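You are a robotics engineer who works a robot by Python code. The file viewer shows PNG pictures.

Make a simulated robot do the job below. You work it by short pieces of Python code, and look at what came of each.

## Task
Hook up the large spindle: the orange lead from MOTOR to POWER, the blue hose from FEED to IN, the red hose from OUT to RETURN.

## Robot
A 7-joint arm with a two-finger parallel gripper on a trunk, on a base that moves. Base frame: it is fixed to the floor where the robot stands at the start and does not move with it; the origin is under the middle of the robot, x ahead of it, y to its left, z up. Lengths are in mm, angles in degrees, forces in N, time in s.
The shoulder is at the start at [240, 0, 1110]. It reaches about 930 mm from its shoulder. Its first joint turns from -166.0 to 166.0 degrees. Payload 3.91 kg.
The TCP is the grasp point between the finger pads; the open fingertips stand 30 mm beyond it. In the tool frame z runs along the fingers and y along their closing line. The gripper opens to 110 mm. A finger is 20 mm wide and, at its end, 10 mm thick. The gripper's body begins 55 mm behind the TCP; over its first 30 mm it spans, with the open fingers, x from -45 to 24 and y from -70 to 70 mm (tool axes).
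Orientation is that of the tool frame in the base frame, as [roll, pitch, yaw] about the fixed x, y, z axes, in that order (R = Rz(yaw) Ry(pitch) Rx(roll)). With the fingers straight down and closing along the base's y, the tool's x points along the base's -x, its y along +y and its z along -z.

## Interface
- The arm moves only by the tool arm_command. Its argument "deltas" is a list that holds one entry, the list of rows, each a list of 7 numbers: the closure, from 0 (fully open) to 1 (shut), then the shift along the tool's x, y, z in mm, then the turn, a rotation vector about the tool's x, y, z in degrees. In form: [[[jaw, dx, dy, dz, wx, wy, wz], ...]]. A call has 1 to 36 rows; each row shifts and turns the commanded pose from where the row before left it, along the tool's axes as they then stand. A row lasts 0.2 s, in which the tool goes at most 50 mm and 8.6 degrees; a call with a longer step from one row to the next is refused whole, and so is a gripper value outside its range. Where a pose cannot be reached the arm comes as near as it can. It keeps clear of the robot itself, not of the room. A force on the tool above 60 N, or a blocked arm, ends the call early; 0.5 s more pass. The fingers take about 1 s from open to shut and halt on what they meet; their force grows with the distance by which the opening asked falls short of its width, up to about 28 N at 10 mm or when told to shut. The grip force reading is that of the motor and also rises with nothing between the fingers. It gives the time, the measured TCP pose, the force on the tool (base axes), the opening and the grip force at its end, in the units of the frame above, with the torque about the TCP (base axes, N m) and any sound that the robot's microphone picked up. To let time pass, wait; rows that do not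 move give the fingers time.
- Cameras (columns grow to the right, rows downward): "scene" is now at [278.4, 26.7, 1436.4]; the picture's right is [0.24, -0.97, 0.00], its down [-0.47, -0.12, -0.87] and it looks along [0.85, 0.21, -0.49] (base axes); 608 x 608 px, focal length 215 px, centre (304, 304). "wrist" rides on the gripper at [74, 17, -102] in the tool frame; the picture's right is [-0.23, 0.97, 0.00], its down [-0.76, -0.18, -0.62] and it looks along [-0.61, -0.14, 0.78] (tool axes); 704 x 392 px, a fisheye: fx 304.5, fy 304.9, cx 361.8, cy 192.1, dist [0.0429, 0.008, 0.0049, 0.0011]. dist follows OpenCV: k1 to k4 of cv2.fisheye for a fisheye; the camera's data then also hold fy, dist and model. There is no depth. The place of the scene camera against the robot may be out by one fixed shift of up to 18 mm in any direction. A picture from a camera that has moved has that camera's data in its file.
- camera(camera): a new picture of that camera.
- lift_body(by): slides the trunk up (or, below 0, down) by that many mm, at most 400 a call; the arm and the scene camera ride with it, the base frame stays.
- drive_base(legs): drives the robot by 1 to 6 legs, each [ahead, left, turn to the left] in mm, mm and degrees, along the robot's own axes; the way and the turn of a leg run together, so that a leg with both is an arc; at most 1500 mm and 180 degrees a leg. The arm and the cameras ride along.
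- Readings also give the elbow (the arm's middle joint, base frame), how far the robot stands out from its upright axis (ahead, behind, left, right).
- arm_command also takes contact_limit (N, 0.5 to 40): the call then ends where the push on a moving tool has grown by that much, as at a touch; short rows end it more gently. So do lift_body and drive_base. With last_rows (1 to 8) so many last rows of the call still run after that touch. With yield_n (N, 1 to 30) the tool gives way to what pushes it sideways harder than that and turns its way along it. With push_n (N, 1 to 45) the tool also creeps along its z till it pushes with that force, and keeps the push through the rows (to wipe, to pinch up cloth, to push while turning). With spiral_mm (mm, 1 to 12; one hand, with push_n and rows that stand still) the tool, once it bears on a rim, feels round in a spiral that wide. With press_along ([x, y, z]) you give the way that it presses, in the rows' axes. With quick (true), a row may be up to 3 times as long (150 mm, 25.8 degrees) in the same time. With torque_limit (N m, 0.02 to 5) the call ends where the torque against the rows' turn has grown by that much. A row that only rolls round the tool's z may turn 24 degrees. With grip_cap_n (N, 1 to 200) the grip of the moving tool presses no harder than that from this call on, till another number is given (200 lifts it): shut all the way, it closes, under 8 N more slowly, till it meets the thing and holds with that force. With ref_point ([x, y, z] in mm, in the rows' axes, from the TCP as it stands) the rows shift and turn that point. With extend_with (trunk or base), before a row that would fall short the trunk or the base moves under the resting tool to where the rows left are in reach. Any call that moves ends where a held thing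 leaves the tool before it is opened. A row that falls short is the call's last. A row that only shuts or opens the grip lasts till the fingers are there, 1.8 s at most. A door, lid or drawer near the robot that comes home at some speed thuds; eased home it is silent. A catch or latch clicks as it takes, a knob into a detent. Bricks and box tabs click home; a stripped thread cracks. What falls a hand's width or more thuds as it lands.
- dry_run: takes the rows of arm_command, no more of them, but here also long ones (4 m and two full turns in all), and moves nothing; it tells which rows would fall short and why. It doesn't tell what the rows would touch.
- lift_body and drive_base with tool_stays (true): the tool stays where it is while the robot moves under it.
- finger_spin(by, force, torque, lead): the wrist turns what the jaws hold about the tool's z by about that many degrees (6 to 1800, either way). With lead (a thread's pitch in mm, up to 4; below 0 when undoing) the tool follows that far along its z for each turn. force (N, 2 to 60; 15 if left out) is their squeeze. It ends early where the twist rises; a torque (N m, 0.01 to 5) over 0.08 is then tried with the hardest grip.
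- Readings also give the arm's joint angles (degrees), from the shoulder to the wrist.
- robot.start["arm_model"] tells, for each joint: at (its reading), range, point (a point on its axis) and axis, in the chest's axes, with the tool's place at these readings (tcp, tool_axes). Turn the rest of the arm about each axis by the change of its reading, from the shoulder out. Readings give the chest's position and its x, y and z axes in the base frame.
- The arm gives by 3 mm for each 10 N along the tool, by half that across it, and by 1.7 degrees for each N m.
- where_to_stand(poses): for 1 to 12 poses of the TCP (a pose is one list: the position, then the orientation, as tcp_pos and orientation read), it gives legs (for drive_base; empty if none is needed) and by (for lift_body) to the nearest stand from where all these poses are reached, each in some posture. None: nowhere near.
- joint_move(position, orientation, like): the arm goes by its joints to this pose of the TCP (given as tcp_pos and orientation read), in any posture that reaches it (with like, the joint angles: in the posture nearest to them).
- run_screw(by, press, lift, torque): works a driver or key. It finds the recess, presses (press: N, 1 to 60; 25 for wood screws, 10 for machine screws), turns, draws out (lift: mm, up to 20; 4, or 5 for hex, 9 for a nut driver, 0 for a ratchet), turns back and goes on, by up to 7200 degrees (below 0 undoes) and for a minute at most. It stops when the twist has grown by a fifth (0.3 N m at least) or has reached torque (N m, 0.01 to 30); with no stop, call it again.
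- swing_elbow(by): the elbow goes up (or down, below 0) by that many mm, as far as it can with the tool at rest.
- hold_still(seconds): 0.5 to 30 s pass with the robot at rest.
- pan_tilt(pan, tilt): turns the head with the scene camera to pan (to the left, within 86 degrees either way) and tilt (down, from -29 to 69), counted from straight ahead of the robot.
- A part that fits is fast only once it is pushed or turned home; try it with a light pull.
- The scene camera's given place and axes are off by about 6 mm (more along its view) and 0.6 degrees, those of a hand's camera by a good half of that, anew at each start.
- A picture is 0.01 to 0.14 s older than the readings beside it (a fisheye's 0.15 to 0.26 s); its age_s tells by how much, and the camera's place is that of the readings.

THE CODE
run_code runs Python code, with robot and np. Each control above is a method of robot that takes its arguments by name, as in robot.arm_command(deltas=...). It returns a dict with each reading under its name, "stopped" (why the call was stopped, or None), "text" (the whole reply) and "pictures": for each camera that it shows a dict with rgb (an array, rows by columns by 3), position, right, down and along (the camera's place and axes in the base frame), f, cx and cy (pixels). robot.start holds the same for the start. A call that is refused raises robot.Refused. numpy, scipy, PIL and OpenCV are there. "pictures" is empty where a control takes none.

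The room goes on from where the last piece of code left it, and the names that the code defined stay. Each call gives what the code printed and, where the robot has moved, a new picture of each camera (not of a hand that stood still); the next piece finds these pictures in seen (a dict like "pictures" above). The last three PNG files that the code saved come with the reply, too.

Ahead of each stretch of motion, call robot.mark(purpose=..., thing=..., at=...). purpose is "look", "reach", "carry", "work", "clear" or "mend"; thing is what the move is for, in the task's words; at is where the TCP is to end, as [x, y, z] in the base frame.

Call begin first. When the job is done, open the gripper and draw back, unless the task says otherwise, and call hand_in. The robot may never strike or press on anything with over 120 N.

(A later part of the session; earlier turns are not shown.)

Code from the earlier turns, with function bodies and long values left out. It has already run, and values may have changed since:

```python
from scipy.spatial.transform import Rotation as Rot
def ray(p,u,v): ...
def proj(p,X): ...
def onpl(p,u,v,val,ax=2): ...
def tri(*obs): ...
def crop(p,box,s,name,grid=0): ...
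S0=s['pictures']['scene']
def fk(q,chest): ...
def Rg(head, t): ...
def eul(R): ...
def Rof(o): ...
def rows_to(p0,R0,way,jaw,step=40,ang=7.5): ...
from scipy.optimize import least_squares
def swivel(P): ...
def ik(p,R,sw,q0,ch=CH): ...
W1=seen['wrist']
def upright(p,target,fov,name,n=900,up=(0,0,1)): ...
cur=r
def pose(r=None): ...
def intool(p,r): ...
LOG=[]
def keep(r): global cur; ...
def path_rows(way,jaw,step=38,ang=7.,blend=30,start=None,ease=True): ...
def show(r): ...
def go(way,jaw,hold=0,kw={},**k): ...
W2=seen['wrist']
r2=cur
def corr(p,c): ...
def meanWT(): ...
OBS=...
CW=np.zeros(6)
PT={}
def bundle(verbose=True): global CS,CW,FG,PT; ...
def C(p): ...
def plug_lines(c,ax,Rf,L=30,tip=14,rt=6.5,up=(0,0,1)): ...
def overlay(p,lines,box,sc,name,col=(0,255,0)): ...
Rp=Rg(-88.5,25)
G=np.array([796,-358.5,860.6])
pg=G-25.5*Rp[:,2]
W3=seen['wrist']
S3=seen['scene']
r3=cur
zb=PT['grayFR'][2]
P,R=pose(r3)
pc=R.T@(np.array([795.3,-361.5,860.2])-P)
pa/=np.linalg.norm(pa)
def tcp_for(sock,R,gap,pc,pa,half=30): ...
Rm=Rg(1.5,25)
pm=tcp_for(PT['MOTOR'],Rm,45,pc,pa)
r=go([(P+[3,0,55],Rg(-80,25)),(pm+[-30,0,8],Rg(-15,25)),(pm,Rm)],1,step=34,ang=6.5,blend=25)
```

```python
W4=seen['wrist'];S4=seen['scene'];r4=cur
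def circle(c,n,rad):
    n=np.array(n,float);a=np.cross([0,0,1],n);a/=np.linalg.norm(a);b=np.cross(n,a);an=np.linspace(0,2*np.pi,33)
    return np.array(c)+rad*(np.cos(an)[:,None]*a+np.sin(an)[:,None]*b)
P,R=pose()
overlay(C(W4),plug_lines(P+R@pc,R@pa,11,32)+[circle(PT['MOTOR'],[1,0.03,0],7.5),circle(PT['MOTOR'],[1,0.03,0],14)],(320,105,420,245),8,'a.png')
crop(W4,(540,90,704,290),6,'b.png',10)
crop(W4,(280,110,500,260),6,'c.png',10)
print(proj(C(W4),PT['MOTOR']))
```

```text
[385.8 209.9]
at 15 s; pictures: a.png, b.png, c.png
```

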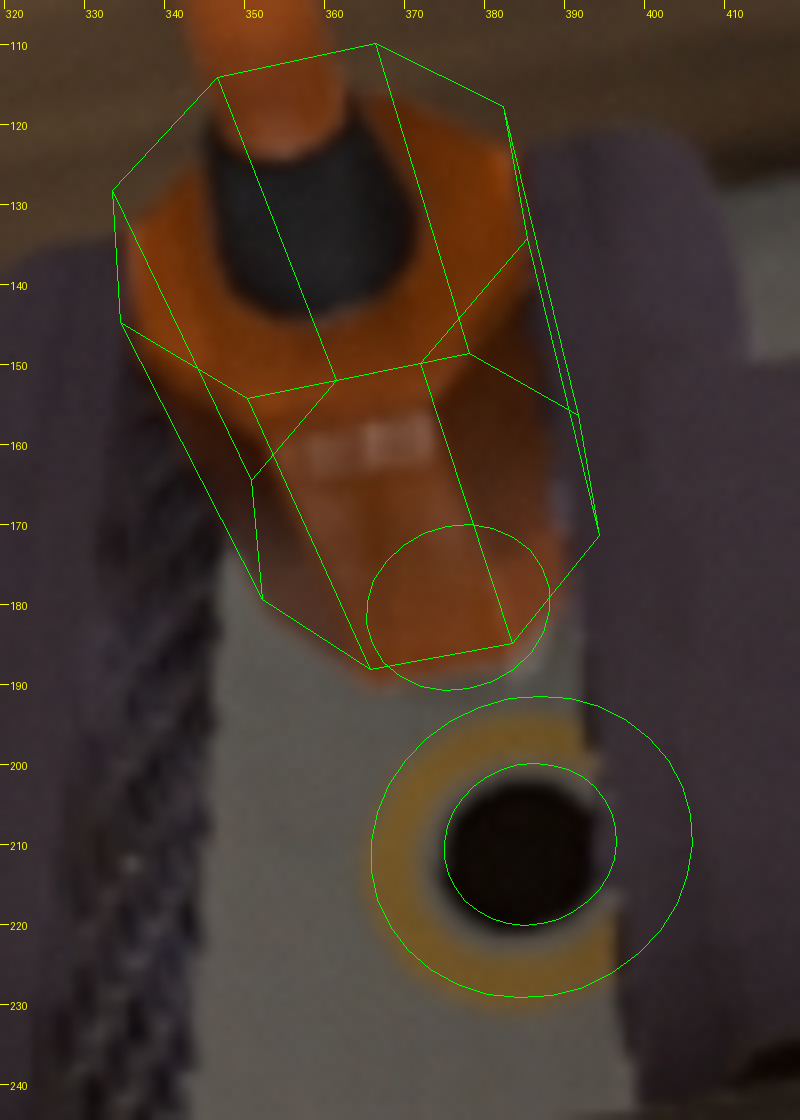

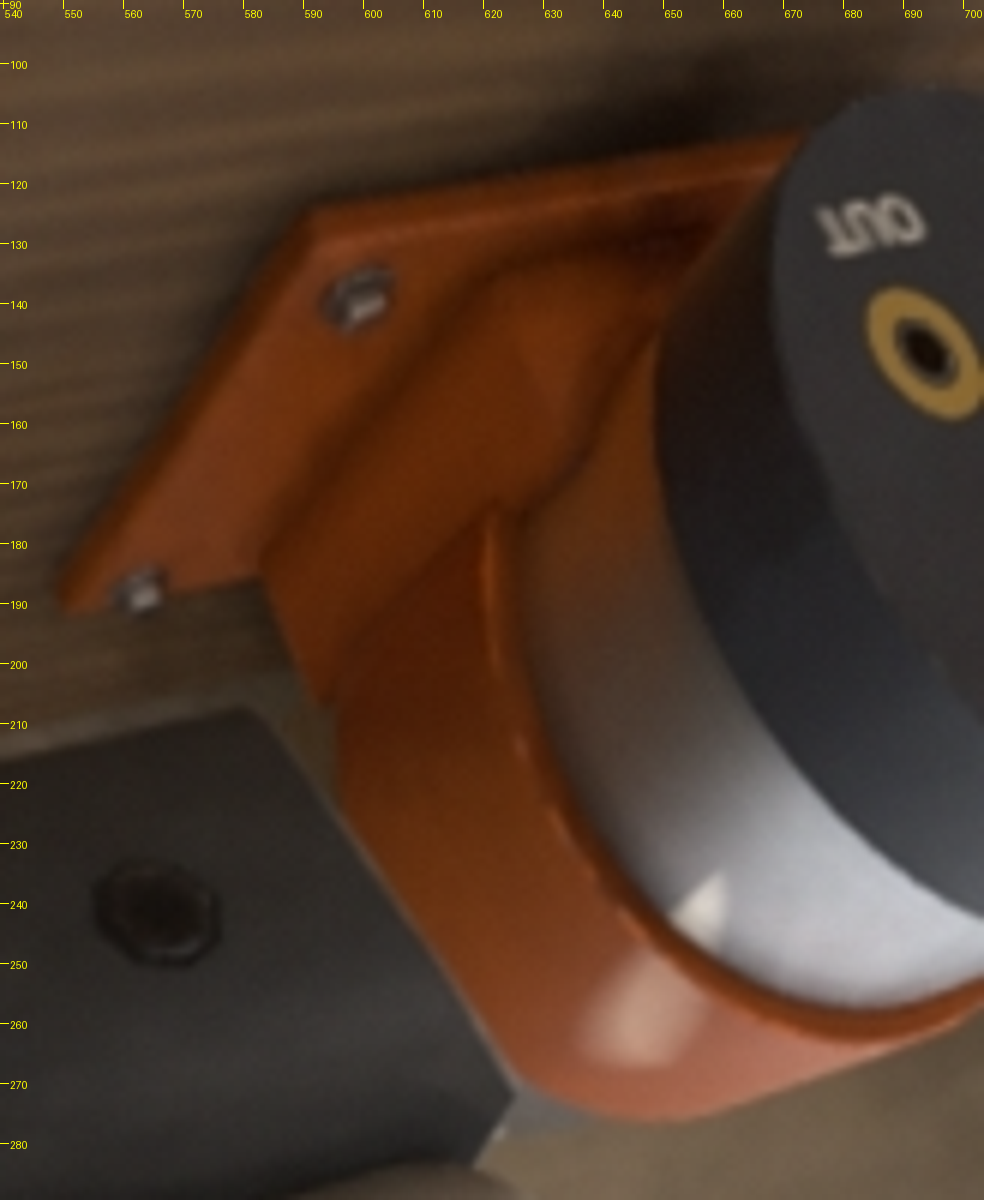

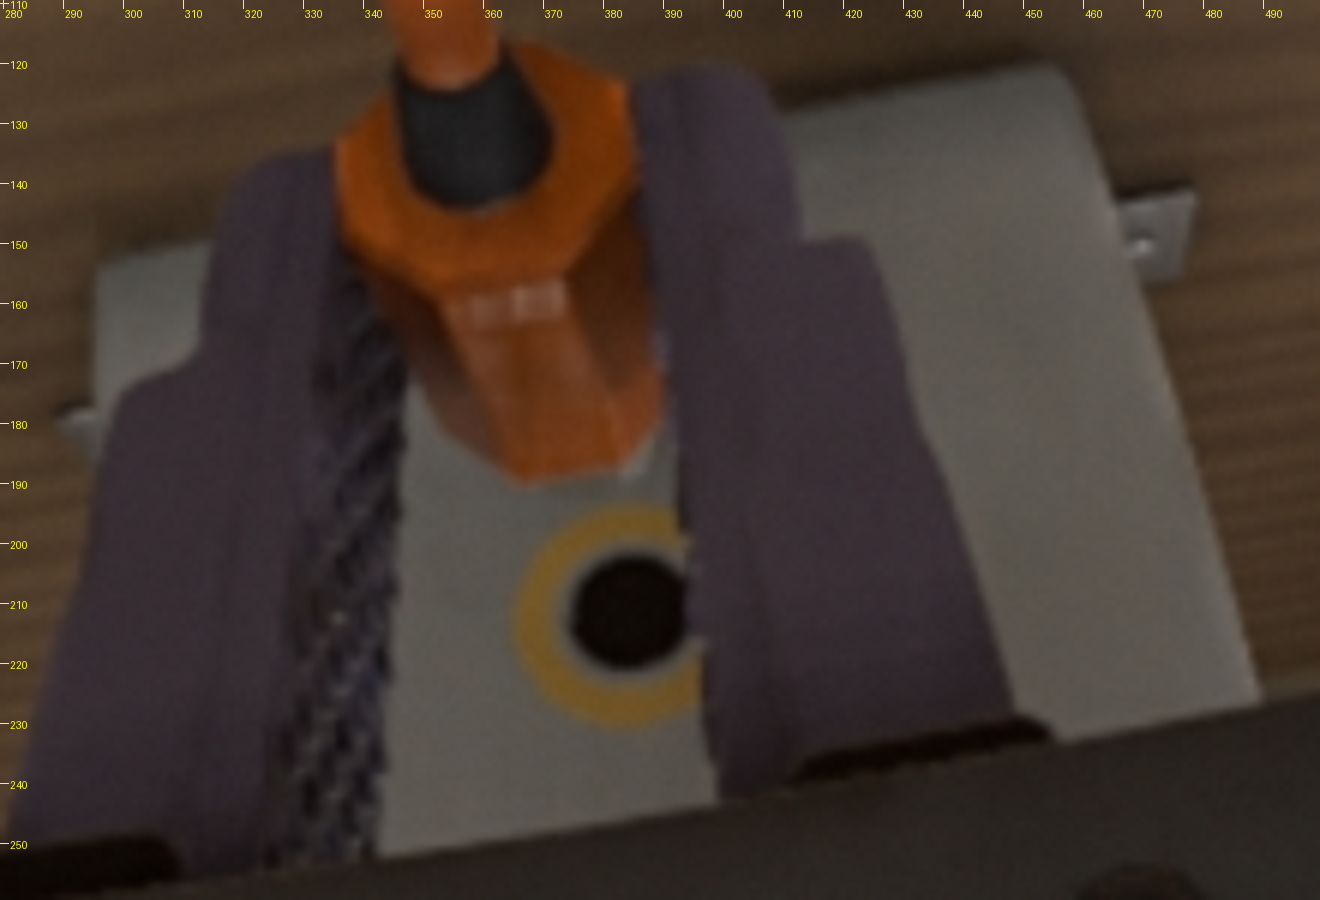

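```python
OBS['MOTOR'].append((W4,384.5,211.9,.4));OBS['grayFR'].append((W4,295.5,153.5,1));OBS['grayFL']=[(W1,389,141,1),(W4,456,119,1)]
OBS['OUT']=[(W4,693.8,148.3,.4),(S3,375.7,338.4,.4)]
OBS['IN'].append((S3,358.9,336.4,.4))
bundle()
def posec(p):
    T=meanWT();B=np.c_[p['right'],p['down'],p['along']];Bt=np.c_[T['right'],T['down'],T['along']]
    R=Rot.from_matrix(B@Bt.T).as_matrix();return np.array(p['position'])-R@T['position'],R
def fitplug(pts,Rf,L,x0=(-1.6,0,26.9,25)):
    # pts: (end -1 rear/+1 front, vertex angle from +y toward up, u, v)
    Tc=corr(meanWT(),CW)
    def geo(x):
        t=np.radians(x[3]);return np.array(x[:3]),np.array([-np.cos(t),0,np.sin(t)]),np.array([-np.sin(t),0,-np.cos(t)])
    def f(x):
        c,a,up=geo(x);res=[x[1]/1.,(x[3]-x0[3])/1.5]
        for e,an,u,v in pts:
            an=np.radians(an);X=c+a*e*L/2+Rf/np.cos(np.pi/8)*(np.cos(an)*np.array([0,1,0])+np.sin(an)*up);res+=list((proj(Tc,X)-[u,v])/.7)
        return np.r_[res,(x[0]-x0[0])/1.5,(x[2]-x0[2])/1.5]
    o=least_squares(f,x0);c,a,_=geo(o.x);print('plug',o.x,'res',o.fun);return c,a
pc,pa=fitplug([(-1,112.5,353,157.5),(-1,67.5,373.5,153.5),(-1,202.5,335.7,132),(-1,157.5,337,148),(-1,-22.5,383.5,122),(-1,22.5,385.7,138),(1,112.5,366,190),(1,67.5,383,186.5)],11,32)
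for p,(P_,R_),o in LOG: print(posec(p)[0]-P_,Rot.from_matrix(posec(p)[1].T@R_).as_rotvec(degrees=True))
P,R=posec(W4);tip=P+R@(pc+pa*30);print('tip',tip,'axis',np.round(R@pa,3).tolist(),'to socket',PT['MOTOR']-tip)
```

```text
CW [-2.75, -0.95, 3.79, -0.16, -0.13, 0.28] CS [-10.04, -3.02, 0.86, -0.24, 0.03, -0.18] finger [ 1.  -0.3 -0.1] 
 [-0.4 -0.5 -0.4  0.2  0.3 -1.  -0.2  0.4 -0.3  0.4 -0.4  0.3 -0.   0.5
  0.4  0.1 -0.7  0.4]
MOTOR [ 999.1 -356.8  919.5] +- [1.5 0.4 0.8] [-0.1  1.1  0.1  0.   0.  -0.4]
grayFR [1001.5 -424.8  852.4] +- [2.2 1.4 1.5] [-0.2  0.8 -0.4 -0.2 -0.1 -0.5  0.7  0.1 -0.3 -0.6]
orR_rear [ 795.8 -345.5  859. ] +- [0.5 0.8 1.2] [ 0.1 -0.4  0.1  0.2 -0.1 -0.1]
FEED [974.3 324.1 919.5] +- [4.4 5.4 3.3] [-0.  -0.6  0.  -0.  -0.1  0.9]
RETURN [974.6 244.  919.9] +- [3.7 4.8 2.6] [-0.   0.1 -0.1  0.2]
IN [986.9 -12.4 918.4] +- [3.5 2.4 2.2] [ 0.  -0.  -0.  -0.1  0.   0.1]
blR_rear [ 769.1 -561.6  857.2] +- [1.2 2.6 2. ] [ 1.4 -0.8  0.4  0.1  0.7 -0.1]
orL [767.9 288.5 867. ] +- [6.6 7.  6.6] [ 0.  -0.6  0.2 -0.4]
chFL [970.3 380.8 854. ] +- [10.6  9.4  8.1] [ 0.  -0.4  0.1 -0.2]
chFR [976.3 184.9 853.3] +- [5.2 5.3 4. ] [-0.1  0.4 -0.2  0.4]
orR_front [ 796.8 -378.9  859.8] +- [1.2 1.1 1.7] [ 0.1 -0.6  1.2  2.3 -0.4  0.1]
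grayFL [1001.1 -286.9  848.7] +- [5.2 1.4 3.9] [-0.4 -0.4  0.2  0.2]
OUT [989.2 -76.  919. ] +- [1.7 2.5 1.3] [-0.   0.  -0.   0.1]
plug [-3.4  0.4 27.6 25.3] res [ 0.4  0.2 -1.2  0.2 -0.5 -0.2 -0.2  0.  -0.5  0.5 -0.6 -0.3  0.4  0.
  1.2 -0.3  1.7  0.  -1.2  0.4]
[-0.1 -0.3  0.3] [-0.   0.1 -0. ]
[ 0.2  0.3 -0.2] [ 0.  -0.1  0. ]
tip [ 953.3 -355.8  919.7] axis [0.999, 0.032, -0.005] to socket [45.7 -1.  -0.2]
at 15 s; pictures: none, as the robot has not moved
```

```python
for p_,r_ in ((W2,r2),(W3,r3),(W4,r4)): LOG.append((p_,pose(r_),r_['opening']))
for p,(P_,R_),o in LOG: print(posec(p)[0]-P_,Rot.from_matrix(posec(p)[1].T@R_).as_rotvec(degrees=True))
bundle(False)
pc,pa=fitplug([(-1,112.5,353,157.5),(-1,67.5,373.5,153.5),(-1,202.5,335.7,132),(-1,157.5,337,148),(-1,-22.5,383.5,122),(-1,22.5,385.7,138),(1,112.5,366,190),(1,67.5,383,186.5)],11,32)
def sock_at(p,uv,X0):
    o,d=ray(C(p),*uv);return o+d*((np.array(X0)-o)@d)
P,R=posec(W4);SK=sock_at(W4,(384.5,211.9),PT['MOTOR']);print(SK,SK-(P+R@(pc+pa*30)))
def straight(d,n,jaw=1,R=None):
    R=pose()[1] if R is None else R
    return [[jaw,*map(float,R.T@np.array(d)/n),0,0,0]]*n
ax=R@pa;ax[2]=0;ax/=np.linalg.norm(ax)
d=SK-ax*6-(P+R@(pc+pa*30));print(d)
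robot.mark(purpose="work",thing="orange lead into MOTOR",at=(P+d+ax*20).tolist())
r=keep(robot.arm_command(deltas=[straight(d,3,R=R)]));show(r)
r=keep(robot.arm_command(deltas=[straight(ax*22,8,R=R)],contact_limit=8));show(r)
def gap(): P,R=pose();v=SK-(P+R@(pc+pa*30));print('tip to socket',v)
gap()
```

```text
[0.3 0.1 0. ] [ 0.1  0.  -0. ]
[ 0.6  0.6 -0.2] [ 0.1 -0.1 -0. ]
[0.  0.5 0.1] [-0.   0.   0.1]
[-0.7  1.5  0.2] [-0.  -0.  -0.1]
[ 1.2  0.  -0.2] [-0.1  0.1  0. ]
plug [-3.3  0.4 27.4 25.2] res [ 0.4  0.1 -1.2  0.1 -0.6 -0.2 -0.1 -0.  -0.4  0.4 -0.6 -0.3  0.4  0.1
  1.2 -0.4  1.7  0.  -1.1  0.3]
[ 998.6 -356.5  920.2] [45.  -1.   0.4]
[39.  -1.2  0.4]
t 16.4 stopped None tcp [947.1, -358.4, 943.3] [180.0, 25.0, -178.3] F [-0.4, 0.5, -0.6] T [0.01, -0.01, -0.01] open 21.2 ff 27.9 q [17.5, 89.9, 83.3, 25.5, -66.1, -75.2, -46.5] elbow [573.7, -141.9, 1115.4]
   | joints allow a turn about the tool's z of: [220.0, -120.0]
t 18.1 stopped None tcp [955.1, -357.1, 943.5] [-179.7, 24.9, -178.7] F [-3.0, -3.8, 0.6] T [-0.07, 0.02, -0.26] open 21.2 ff 28.3 q [24.0, 90.6, 81.8, 11.4, -67.1, -72.2, -38.7] elbow [556.0, -178.2, 1121.8]
   | out of reach, approached as far as the arm can: row 8 (row 8: the arm is stretched; short by 4.0 mm and 0.0 degrees)
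   | joints allow a turn about the tool's z of: [210.0, -130.0]
tip to socket [-1.1 -0.6  0.3]
at 18 s; pictures: scene, wrist
```

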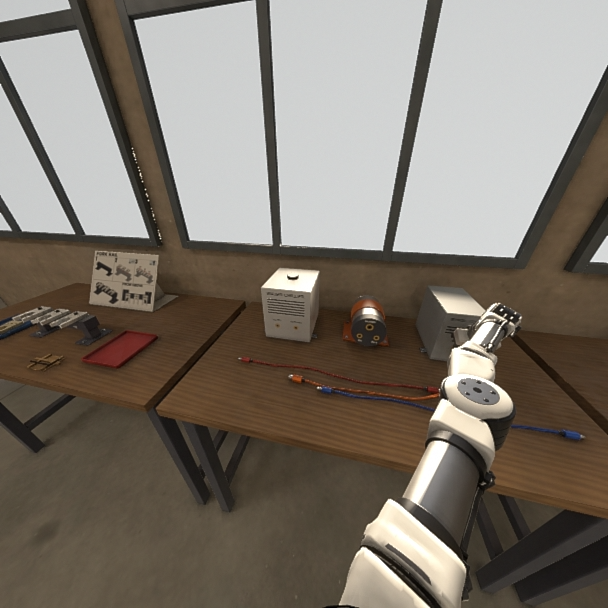

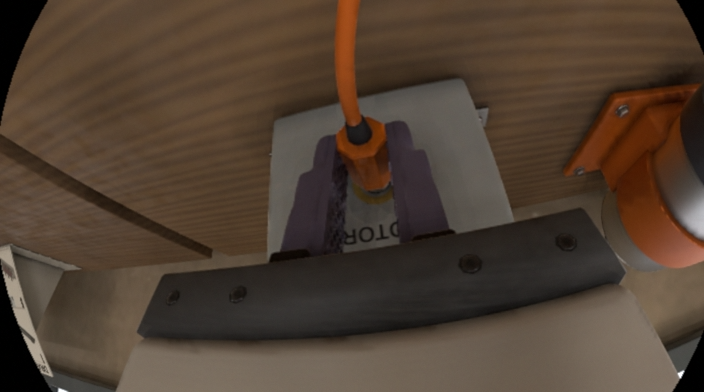

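```python
W5=seen['wrist'];r5=cur;LOG.append((W5,pose(),cur['opening']))
print('table edge',onpl(C(S0),157,408,850),onpl(C(S0),600,505,850))
crop(W5,(320,105,420,245),8,'a.png',10)
robot.mark(purpose="mend",thing="orange lead into MOTOR",at=(pose()[0]-ax*9).tolist())
r=keep(robot.arm_command(deltas=[straight(-ax*9,2)]));show(r)
r=keep(robot.drive_base(legs=[[60,0,0]],tool_stays=True));show(r);print(r['robot x, y, heading']);gap()
```

```text
table edge [569.5 561.1 850. ] [ 610.1 -524.8  850. ]
t 19.1 stopped None tcp [948.5, -355.2, 941.1] [-179.9, 25.1, -178.1] F [0.2, 0.1, 0.3] T [0.01, 0.01, -0.02] open 21.2 ff 28.0 q [16.3, 89.4, 82.5, 27.4, -64.9, -75.4, -47.3] elbow [577.4, -137.8, 1115.2]
   | joints allow a turn about the tool's z of: [220.0, -120.0]
t 20.8 stopped None tcp [948.1, -355.0, 942.0] [-179.9, 25.1, -178.1] F [0.6, -1.2, -0.8] T [0.01, -0.01, -0.03] open 21.2 ff 28.0 q [3.8, 89.1, 85.7, 57.6, -64.5, -81.8, -64.1] elbow [655.9, -59.8, 1108.5]
[59.6, 3.4, -0.0]
tip to socket [ 5.9 -3.3  1.7]
at 21 s; pictures: scene, wrist, a.png
```

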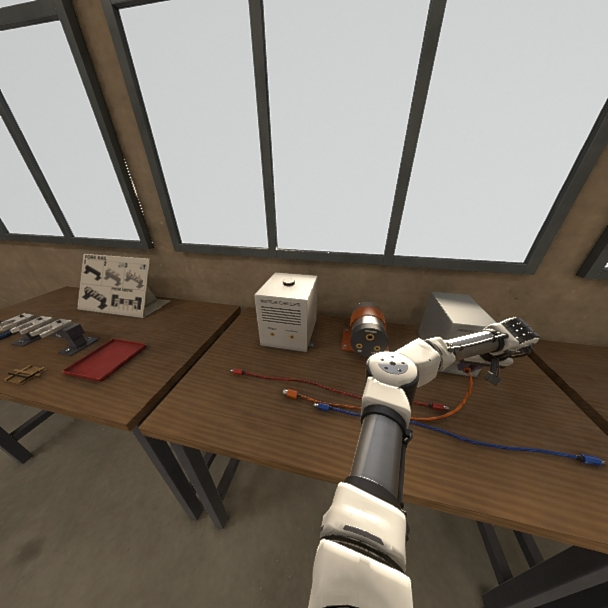

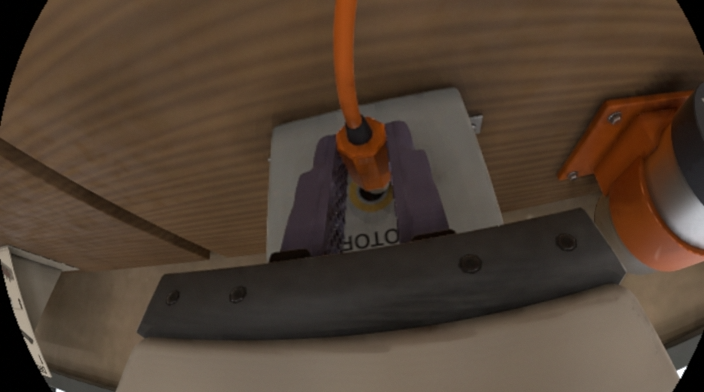

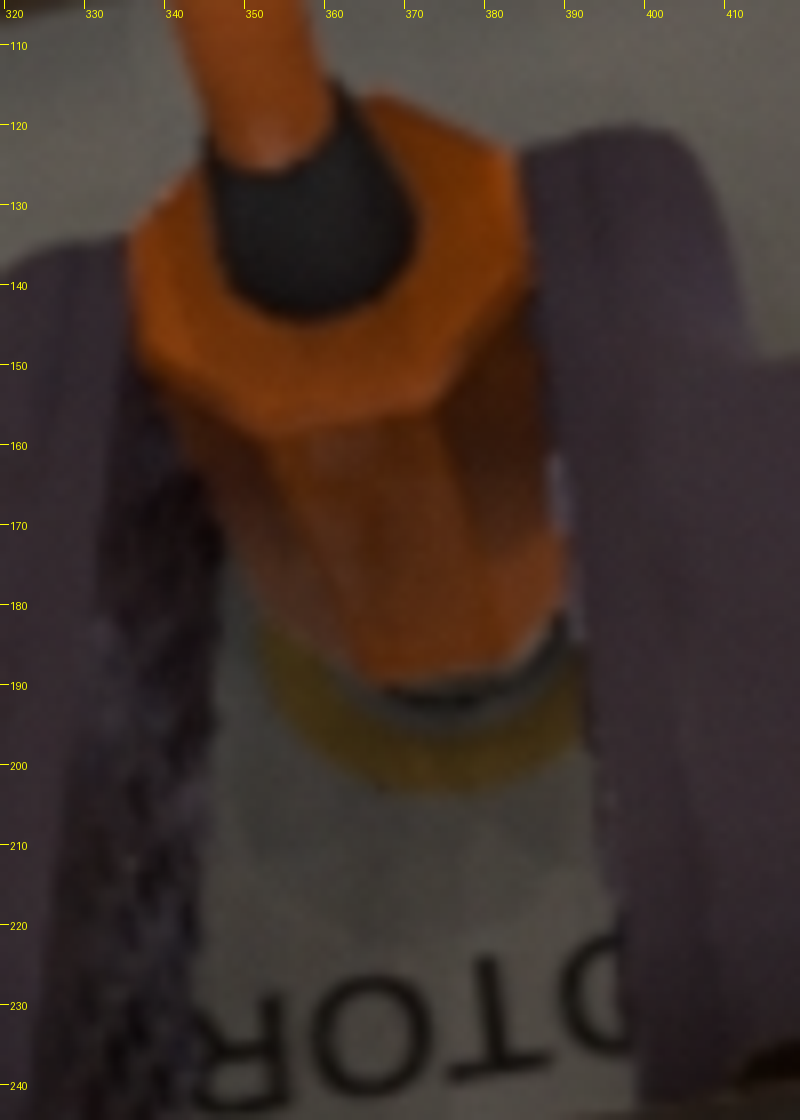

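```python
from scipy.ndimage import map_coordinates
W6=seen['wrist'];S6=seen['scene'];r6=cur;LOG.append((W6,pose(),cur['opening']))
def ring_edges(p,c,n,ro,ri):
    pc_=C(p);img=p['rgb'].astype(float);n=np.array(n,float)/np.linalg.norm(n);a=np.cross([0,0,1],n);a/=np.linalg.norm(a);b=np.cross(n,a);E=[]
    for an in np.radians(np.arange(0,360,6)):
        rs=np.linspace(ri-3.5,ro+3.5,70);uv=np.array([proj(pc_,c+q*(np.cos(an)*a+np.sin(an)*b)) for q in rs])
        if uv[:,0].max()>702 or uv.min()<1: continue
        col=np.array([map_coordinates(img[...,k],uv[:,::-1].T,order=1) for k in range(3)]).T
        Y=col[:,1]-col[:,2];k=np.argmax(np.convolve(Y,np.ones(9),'same'));R_,G_,B_=col[k]
        if not(0.68<G_/R_<0.92 and B_/G_<0.66): continue
        for sgn,tag in((1,0),(-1,1)):
            seg=Y[k::sgn] if sgn>0 else Y[k::-1];rr=rs[k::sgn] if sgn>0 else rs[k::-1];cc=col[k::sgn] if sgn>0 else col[k::-1]
            j=np.argmin(seg);bg=max(seg[j],-2);h=(seg[0]+bg)/2
            if bg>.4*seg[0] or cc[j,0]>1.3*cc[j,1]+4 or cc[j,2]>cc[j,1]+3: continue
            i=np.argmax(seg<h)
            if i<1: continue
            q=rr[i-1]+(rr[i]-rr[i-1])*(seg[i-1]-h)/(seg[i-1]-seg[i]);E.append((tag,*proj(pc_,c+q*(np.cos(an)*a+np.sin(an)*b))))
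    return np.array(E)
def fit_ring(p,c,n,ro,ri,free='rad',sd=3.):
    c=np.array(c,float);c0=c.copy();n=np.array(n,float)/np.linalg.norm(n);pc_=C(p);a=np.cross([0,0,1],n);a/=np.linalg.norm(a);b=np.cross(n,a)
    for it in range(3):
        E=ring_edges(p,c,n,ro,ri);D=np.array([ray(pc_,u,v)[1] for _,u,v in E]);o=pc_['position']
        def f(x):
            X=o+D*((x[:3]-o)@n/(D@n))[:,None];rad=np.where(E[:,0]==0,x[3],x[4])
            pr=[(x[:3]-c0)@n/(.01 if free=='rad' else sd),(x[3]-ro)/(2 if free=='rad' else .03),(x[4]-ri)/(2 if free=='rad' else .03)]
            return np.r_[(np.linalg.norm(X-x[:3],axis=1)-rad)/.3,pr]
        s_=least_squares(f,np.r_[c,ro,ri],loss='cauchy');c=s_.x[:3]
    print('ring',c,'radii',np.round(s_.x[3:],2).tolist(),'n',len(E),'med res',round(float(np.median(abs(s_.fun)))*.3,2),'uv',proj(pc_,c))
    return c
nM=[1,.026,0]
for p in (W1,W2,W4,W5,W6): c6=fit_ring(p,PT['MOTOR'],nM,13.7,9.3)
P,R=posec(W6);print('tip to socket',c6-(P+R@(pc+pa*30)),np.round(R@pa,3).tolist())
overlay(C(W6),plug_lines(P+R@pc,R@pa,11,32)+[circle(c6,nM,7),circle(c6,nM,13.7)],(320,105,420,245),8,'a.png')
```

```text
ring [ 998.4 -355.8  918.8] radii [14.4, 8.39] n 120 med res 0.1 uv [352.2 187.4]
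ring [ 998.5 -356.6  920.1] radii [13.91, 9.3] n 91 med res 0.07 uv [687.3 110.2]
ring [ 998.5 -356.4  920.1] radii [13.84, 9.26] n 83 med res 0.06 uv [384.6 211.7]
ring [ 998.5 -358.2  919.8] radii [13.91, 9.65] n 42 med res 0.08 uv [375.8 181.3]
ring [ 998.5 -357.5  919.9] radii [14.08, 9.58] n 60 med res 0.06 uv [371.5 189. ]
tip to socket [ 6.  -4.6  1. ] [1.0, 0.031, -0.001]
at 21 s; pictures: a.png
```

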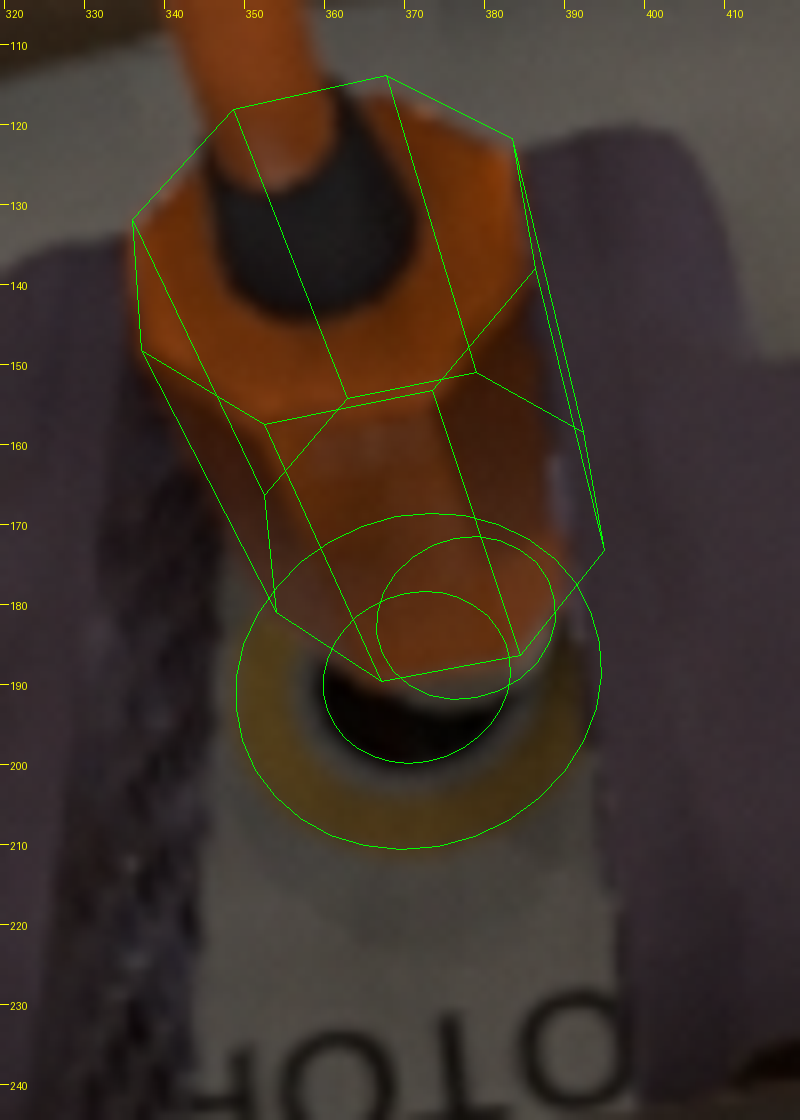

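```python
SK=c6
robot.mark(purpose="work",thing="orange lead into MOTOR",at=(P+[20,-4,1]).tolist())
rows=straight([1.5,-4.3,.7],1,R=R)+straight(ax*21,7,R=R)
r=keep(robot.arm_command(deltas=[rows],contact_limit=8));show(r);gap()
```

```text
t 22.9 stopped stopped in row 8: the force on the tool changed by as much as was asked; the commanded pose now lies on the row's line, as far along as the tool got tcp [961.1, -358.2, 943.4] [180.0, 24.7, -178.1] F [0.6, 0.4, 0.8] T [0.03, -0.03, -0.06] open 21.2 ff 28.2 q [6.6, 89.0, 84.8, 51.1, -64.6, -80.9, -60.5] elbow [651.8, -73.5, 1109.8]
   | joints allow a turn about the tool's z of: [230.0, -120.0]
   | stopped in row 8: the force on the tool changed by as much as was asked; the commanded pose now lies on the row's line, as far along as the tool got
tip to socket [-7.  -1.1  0.2]
at 23 s; pictures: scene, wrist
```

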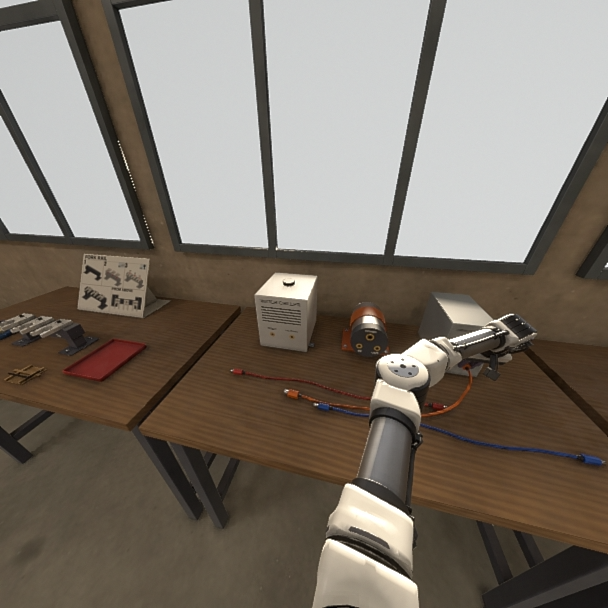

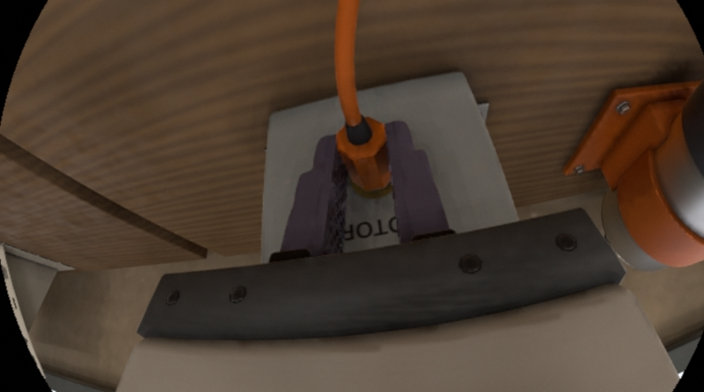

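```python
r=keep(robot.arm_command(deltas=[straight(ax*13,7,R=R)],contact_limit=28));show(r);gap()
```

```text
t 24.6 stopped None tcp [966.2, -360.0, 943.5] [179.6, 24.2, -178.3] F [-22.3, 6.4, -1.1] T [0.1, 0.39, 0.22] open 21.2 ff 27.5 q [8.5, 89.0, 84.4, 46.9, -64.9, -80.7, -58.2] elbow [651.0, -90.0, 1112.5]
   | joints allow a turn about the tool's z of: [230.0, -120.0]
   | heard: snap
tip to socket [-11.9   0.5   0.5]
at 25 s; pictures: scene, wrist
```

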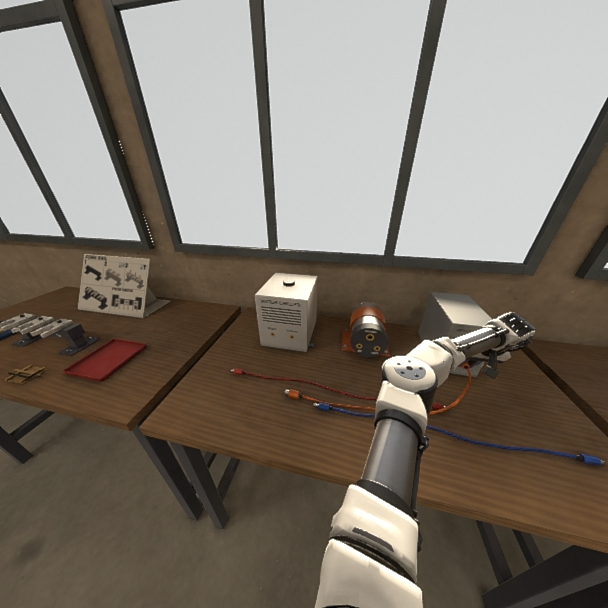

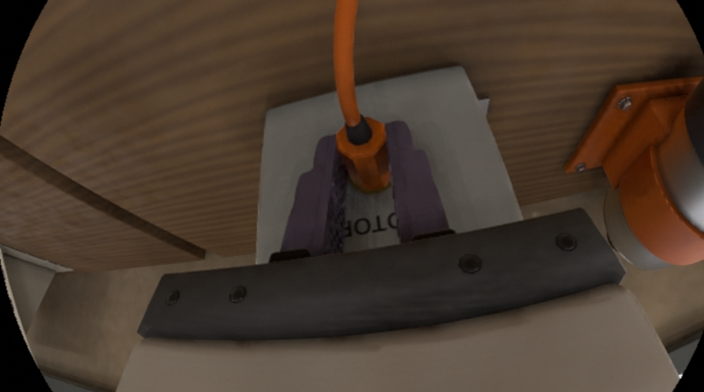

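```python
W7=seen['wrist'];crop(W7,(320,105,420,245),8,'a.png',10)
rows=straight(-ax*9.5,5,R=R)+[[1,0,0,0,0,0,0]]*2
r=keep(robot.arm_command(deltas=[rows],contact_limit=28));show(r);gap()
```

```text
t 26.1 stopped None tcp [966.6, -358.0, 943.0] [-179.9, 25.3, -178.2] F [3.0, -2.5, -1.1] T [0.0, -0.04, -0.13] open 21.2 ff 28.3 q [6.9, 88.8, 84.4, 50.2, -63.8, -80.3, -59.9] elbow [653.6, -80.6, 1111.8]
   | mean force: [2.8, -1.54, -0.66]
   | joints allow a turn about the tool's z of: [230.0, -120.0]
tip to socket [-12.8  -1.2   0.2]
at 26 s; pictures: scene, wrist, a.png
```

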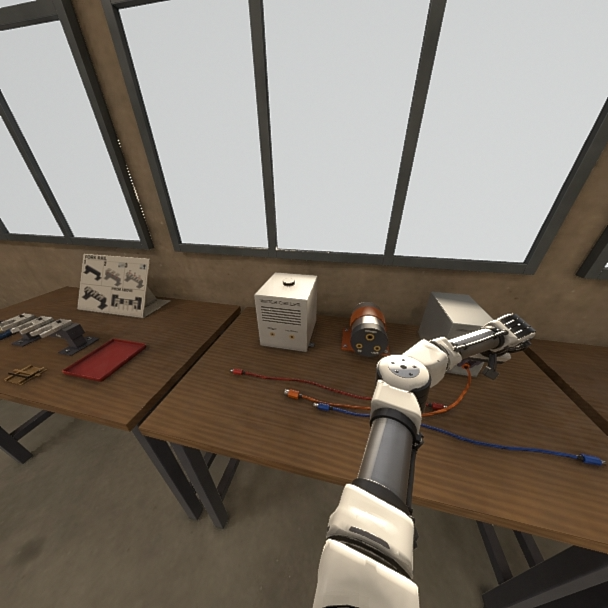

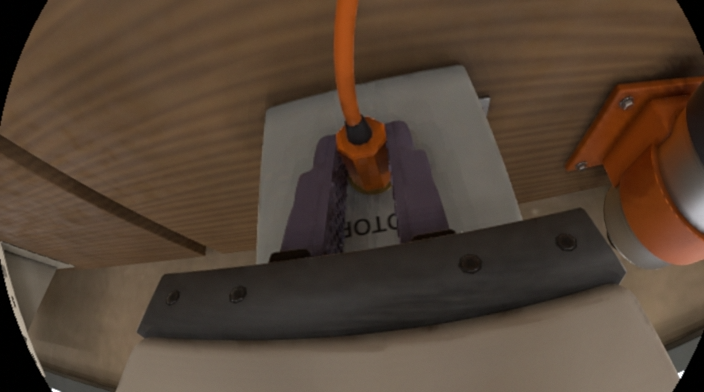

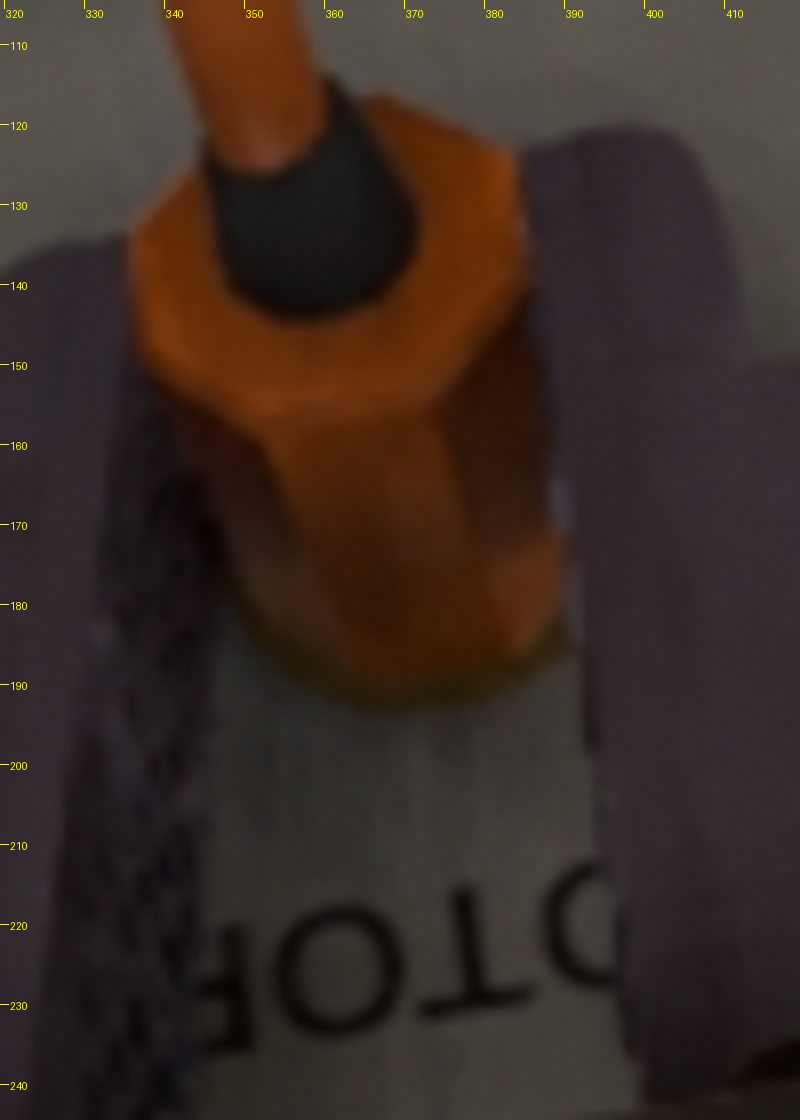

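```python
S8=seen['scene'];W8=seen['wrist'];r8=cur
crop(S8,(220,320,420,430),8,'a.png',10)
crop(W8,(550,60,704,200),7,'b.png',10)
for p,pts in((W4,[(591.5,124),(549,189),(673,111.5)]),):
    q=[onpl(C(p),*uv,850) for uv in pts];print(q,np.degrees(np.arctan2(*(q[1]-q[0])[1::-1])),np.degrees(np.arctan2(*(q[2]-q[0])[1::-1]))-90)
print(onpl(C(W1),474,135,850),onpl(C(W1),569,117.5,850))
print('bolts',tri((C(W4),599,139.5),(C(S3),384,342.3)),tri((C(W1),563,128.5),(C(S3),345.8,337.2)),tri((C(W4),563,188),(C(W1),475,166.5)))
for x in (985,988,991): print(onpl(C(S3),369,327.8,x,0))
```

```text
[array([1037.4, -134.6,  850. ]), array([1191.2, -126.6,  850. ]), array([1033.4,  -10.1,  850. ])] 2.9885920528250227 1.8245872647941468
[1036.7 -137.8  850. ] [1028.7   50.6  850. ]
bolts (array([1052.2, -122. ,  860.1]), [0.7, 0.7]) (array([1042.2,   37.5,  863.6]), [0.1, 0.1]) (array([1166. , -119. ,  861.5]), [0.7, 0.7])
[985.  -43.7 967.4]
[988.  -44.1 965.4]
[991.  -44.4 963.4]
at 26 s; pictures: a.png, b.png
```

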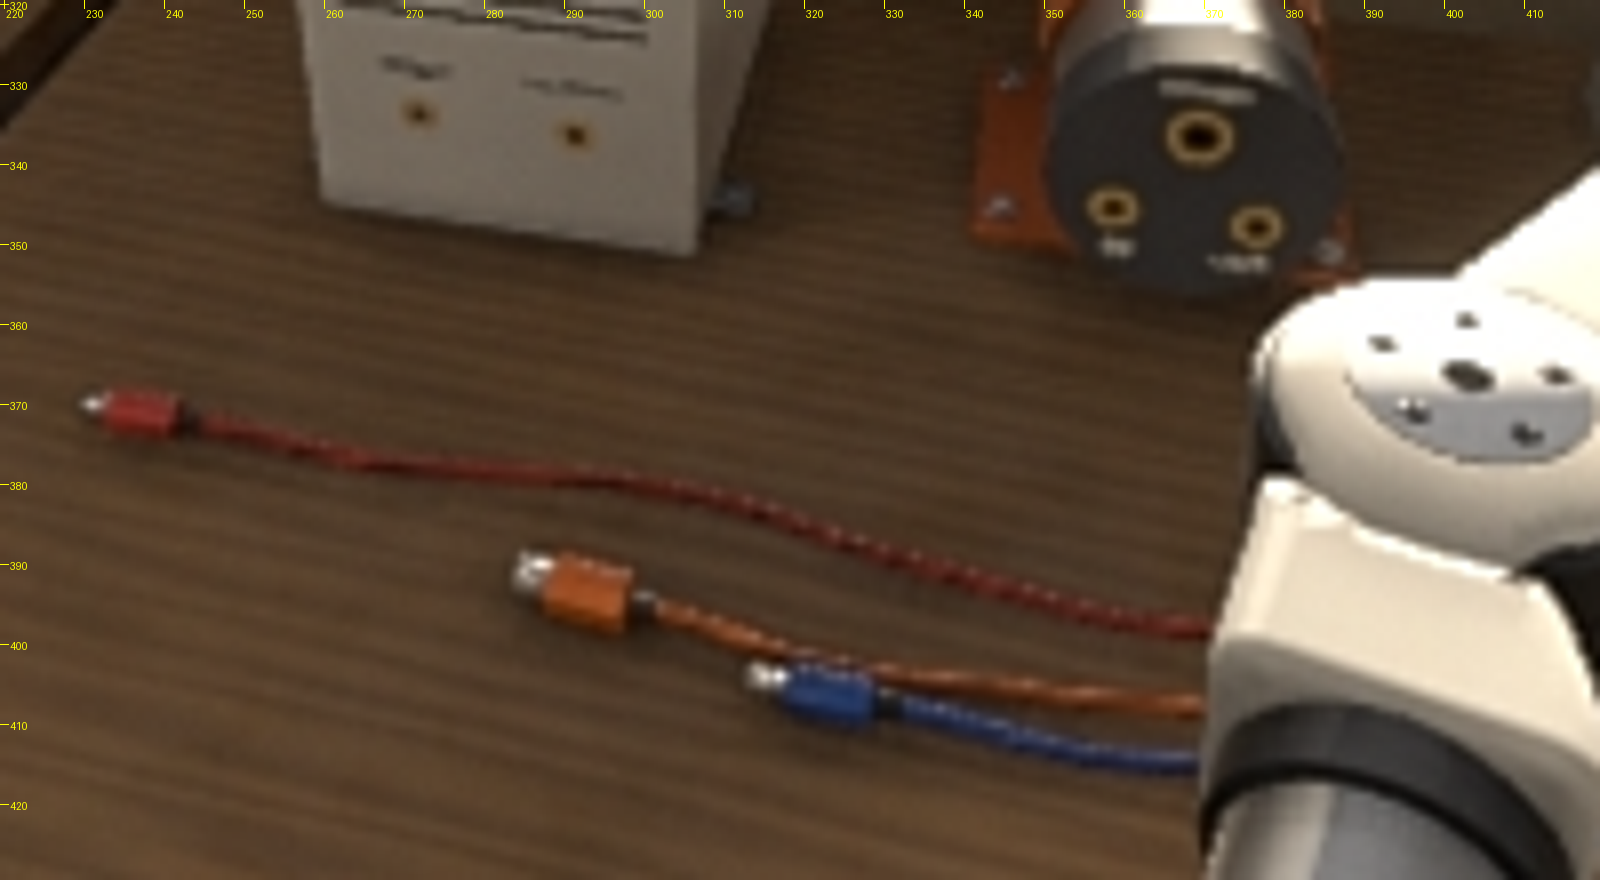

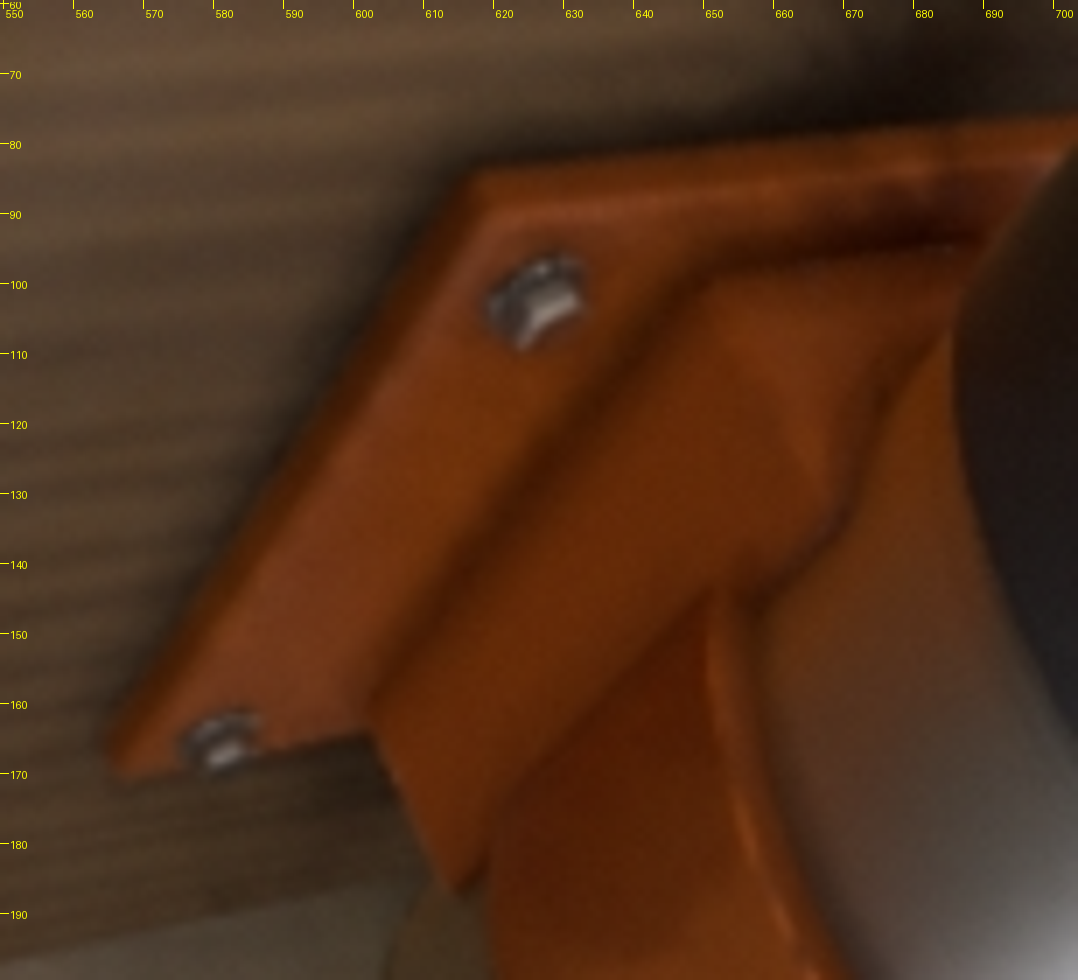

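```python
POWER=np.array([988,-44.1,965.4])
a_,b_,t_=[onpl(C(S8),*uv,860.3) for uv in((297.7,394.3),(288,392),(284.2,390.7))];print(a_,b_,t_,onpl(C(S8),300,395.2,860),onpl(C(S8),322.7,406,858))
hd=np.degrees(np.arctan2(*(t_-a_)[1::-1]));print(hd)
cL=(a_+b_)/2
def grasp_pose(c,hd,t=25,back=3,dz=25.5):
    R=Rg(hd,t);f=np.array([np.cos(np.radians(hd)),np.sin(np.radians(hd)),0]);return np.array(c)-f*back-dz*R[:,2],R
pg,Rp=grasp_pose(cL,hd)
P,R=pose();Rs=Rg(2.2,25)
way=[(P-55*R[:,2]+[-5,0,0],R),([850,-130,1010],Rg(25,25)),(pg-45*Rp[:,2],Rp)]
d=robot.dry_run(deltas=[rows_to(P,R,way+[(pg,Rp),(pg+[0,0,60],Rp),(tcp_for(POWER,Rs,45,pc,pa),Rs),(tcp_for(POWER,Rs,-20,pc,pa),Rs)],.62,step=200,ang=30)]);print(d['text'])
print(len(path_rows(way,.62)))
```

```text
[772.4 163.  860.3] [773.2 195.4 860.3] [774.9 208.7 860.3] [771.2 155.2 860. ] [752.8  79.8 858. ]
86.86862911598739
every row is in reach
19
at 26 s; pictures: scene, wrist
```

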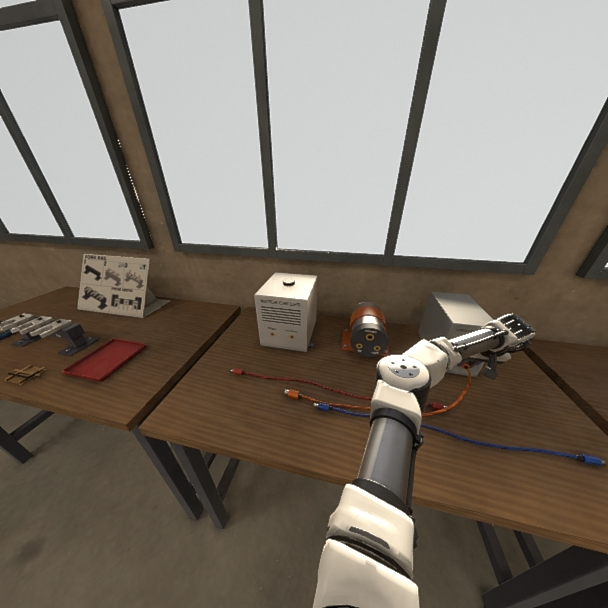

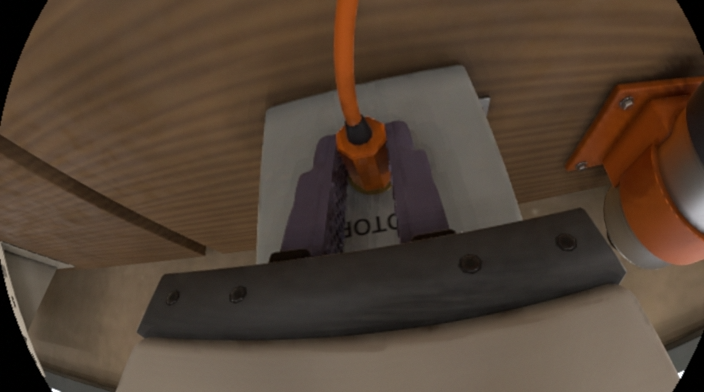

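```python
robot.mark(purpose="clear",thing="orange lead",at=way[0][0].tolist())
rows=[[.62,0,0,0,0,0,0]]+path_rows(way[:1],.62,step=30)
r=keep(robot.arm_command(deltas=[rows]));show(r)
robot.mark(purpose="reach",thing="orange lead",at=pg.tolist())
r=go(way[1:],.62,step=40,blend=50)
```

```text
t 28.4 stopped None tcp [935.3, -357.2, 993.1] [-179.8, 25.4, -178.2] F [-0.7, -0.3, 0.0] T [-0.01, -0.01, 0.01] open 42.1 ff 0.1 q [3.6, 91.8, 81.6, 60.2, -64.4, -87.1, -64.3] elbow [655.4, -54.0, 1127.2]
   | joints allow a turn about the tool's z of: [240.0, -110.0]
t 32.3 stopped None tcp [771.5, 142.5, 924.7] [179.7, 25.2, -93.1] F [0.1, 0.3, 0.4] T [0.02, 0.01, -0.02] open 42.1 ff 0.0 q [-61.3, 98.8, 96.1, 109.9, -78.5, -99.3, -134.5] elbow [499.2, 297.0, 1163.0]
   | joints allow a turn about the tool's z of: [300.0, -40.0]
at 32 s; pictures: scene, wrist
```

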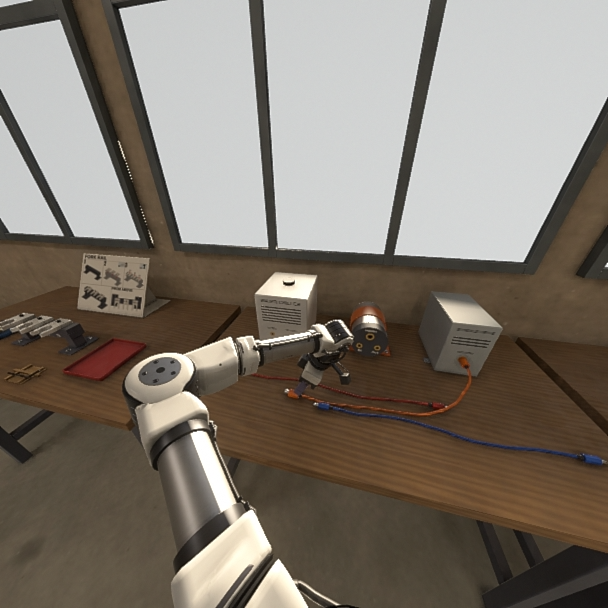

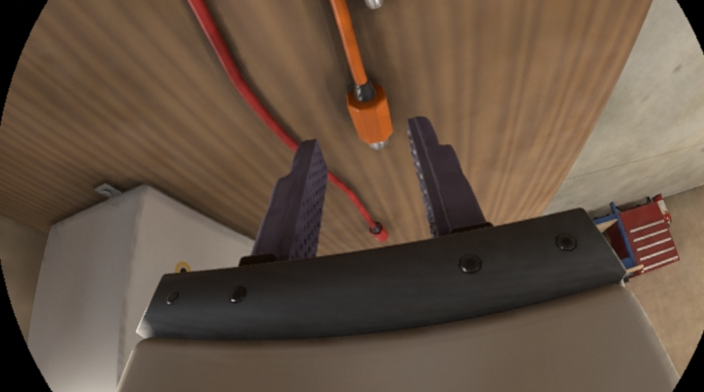

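```python
W9=seen['wrist'];S9=seen['scene'];LOG.append((W9,pose(),cur['opening']))
f_=np.array([np.cos(np.radians(hd)),np.sin(np.radians(hd)),0])
overlay(C(W9),plug_lines(cL,f_,11,32),(320,65,420,165),10,'a.png')
crop(W9,(320,65,420,165),10,'b.png',10)
crop(W9,(80,160,280,300),6,'c.png',10)
```

```text
at 32 s; pictures: a.png, b.png, c.png
```

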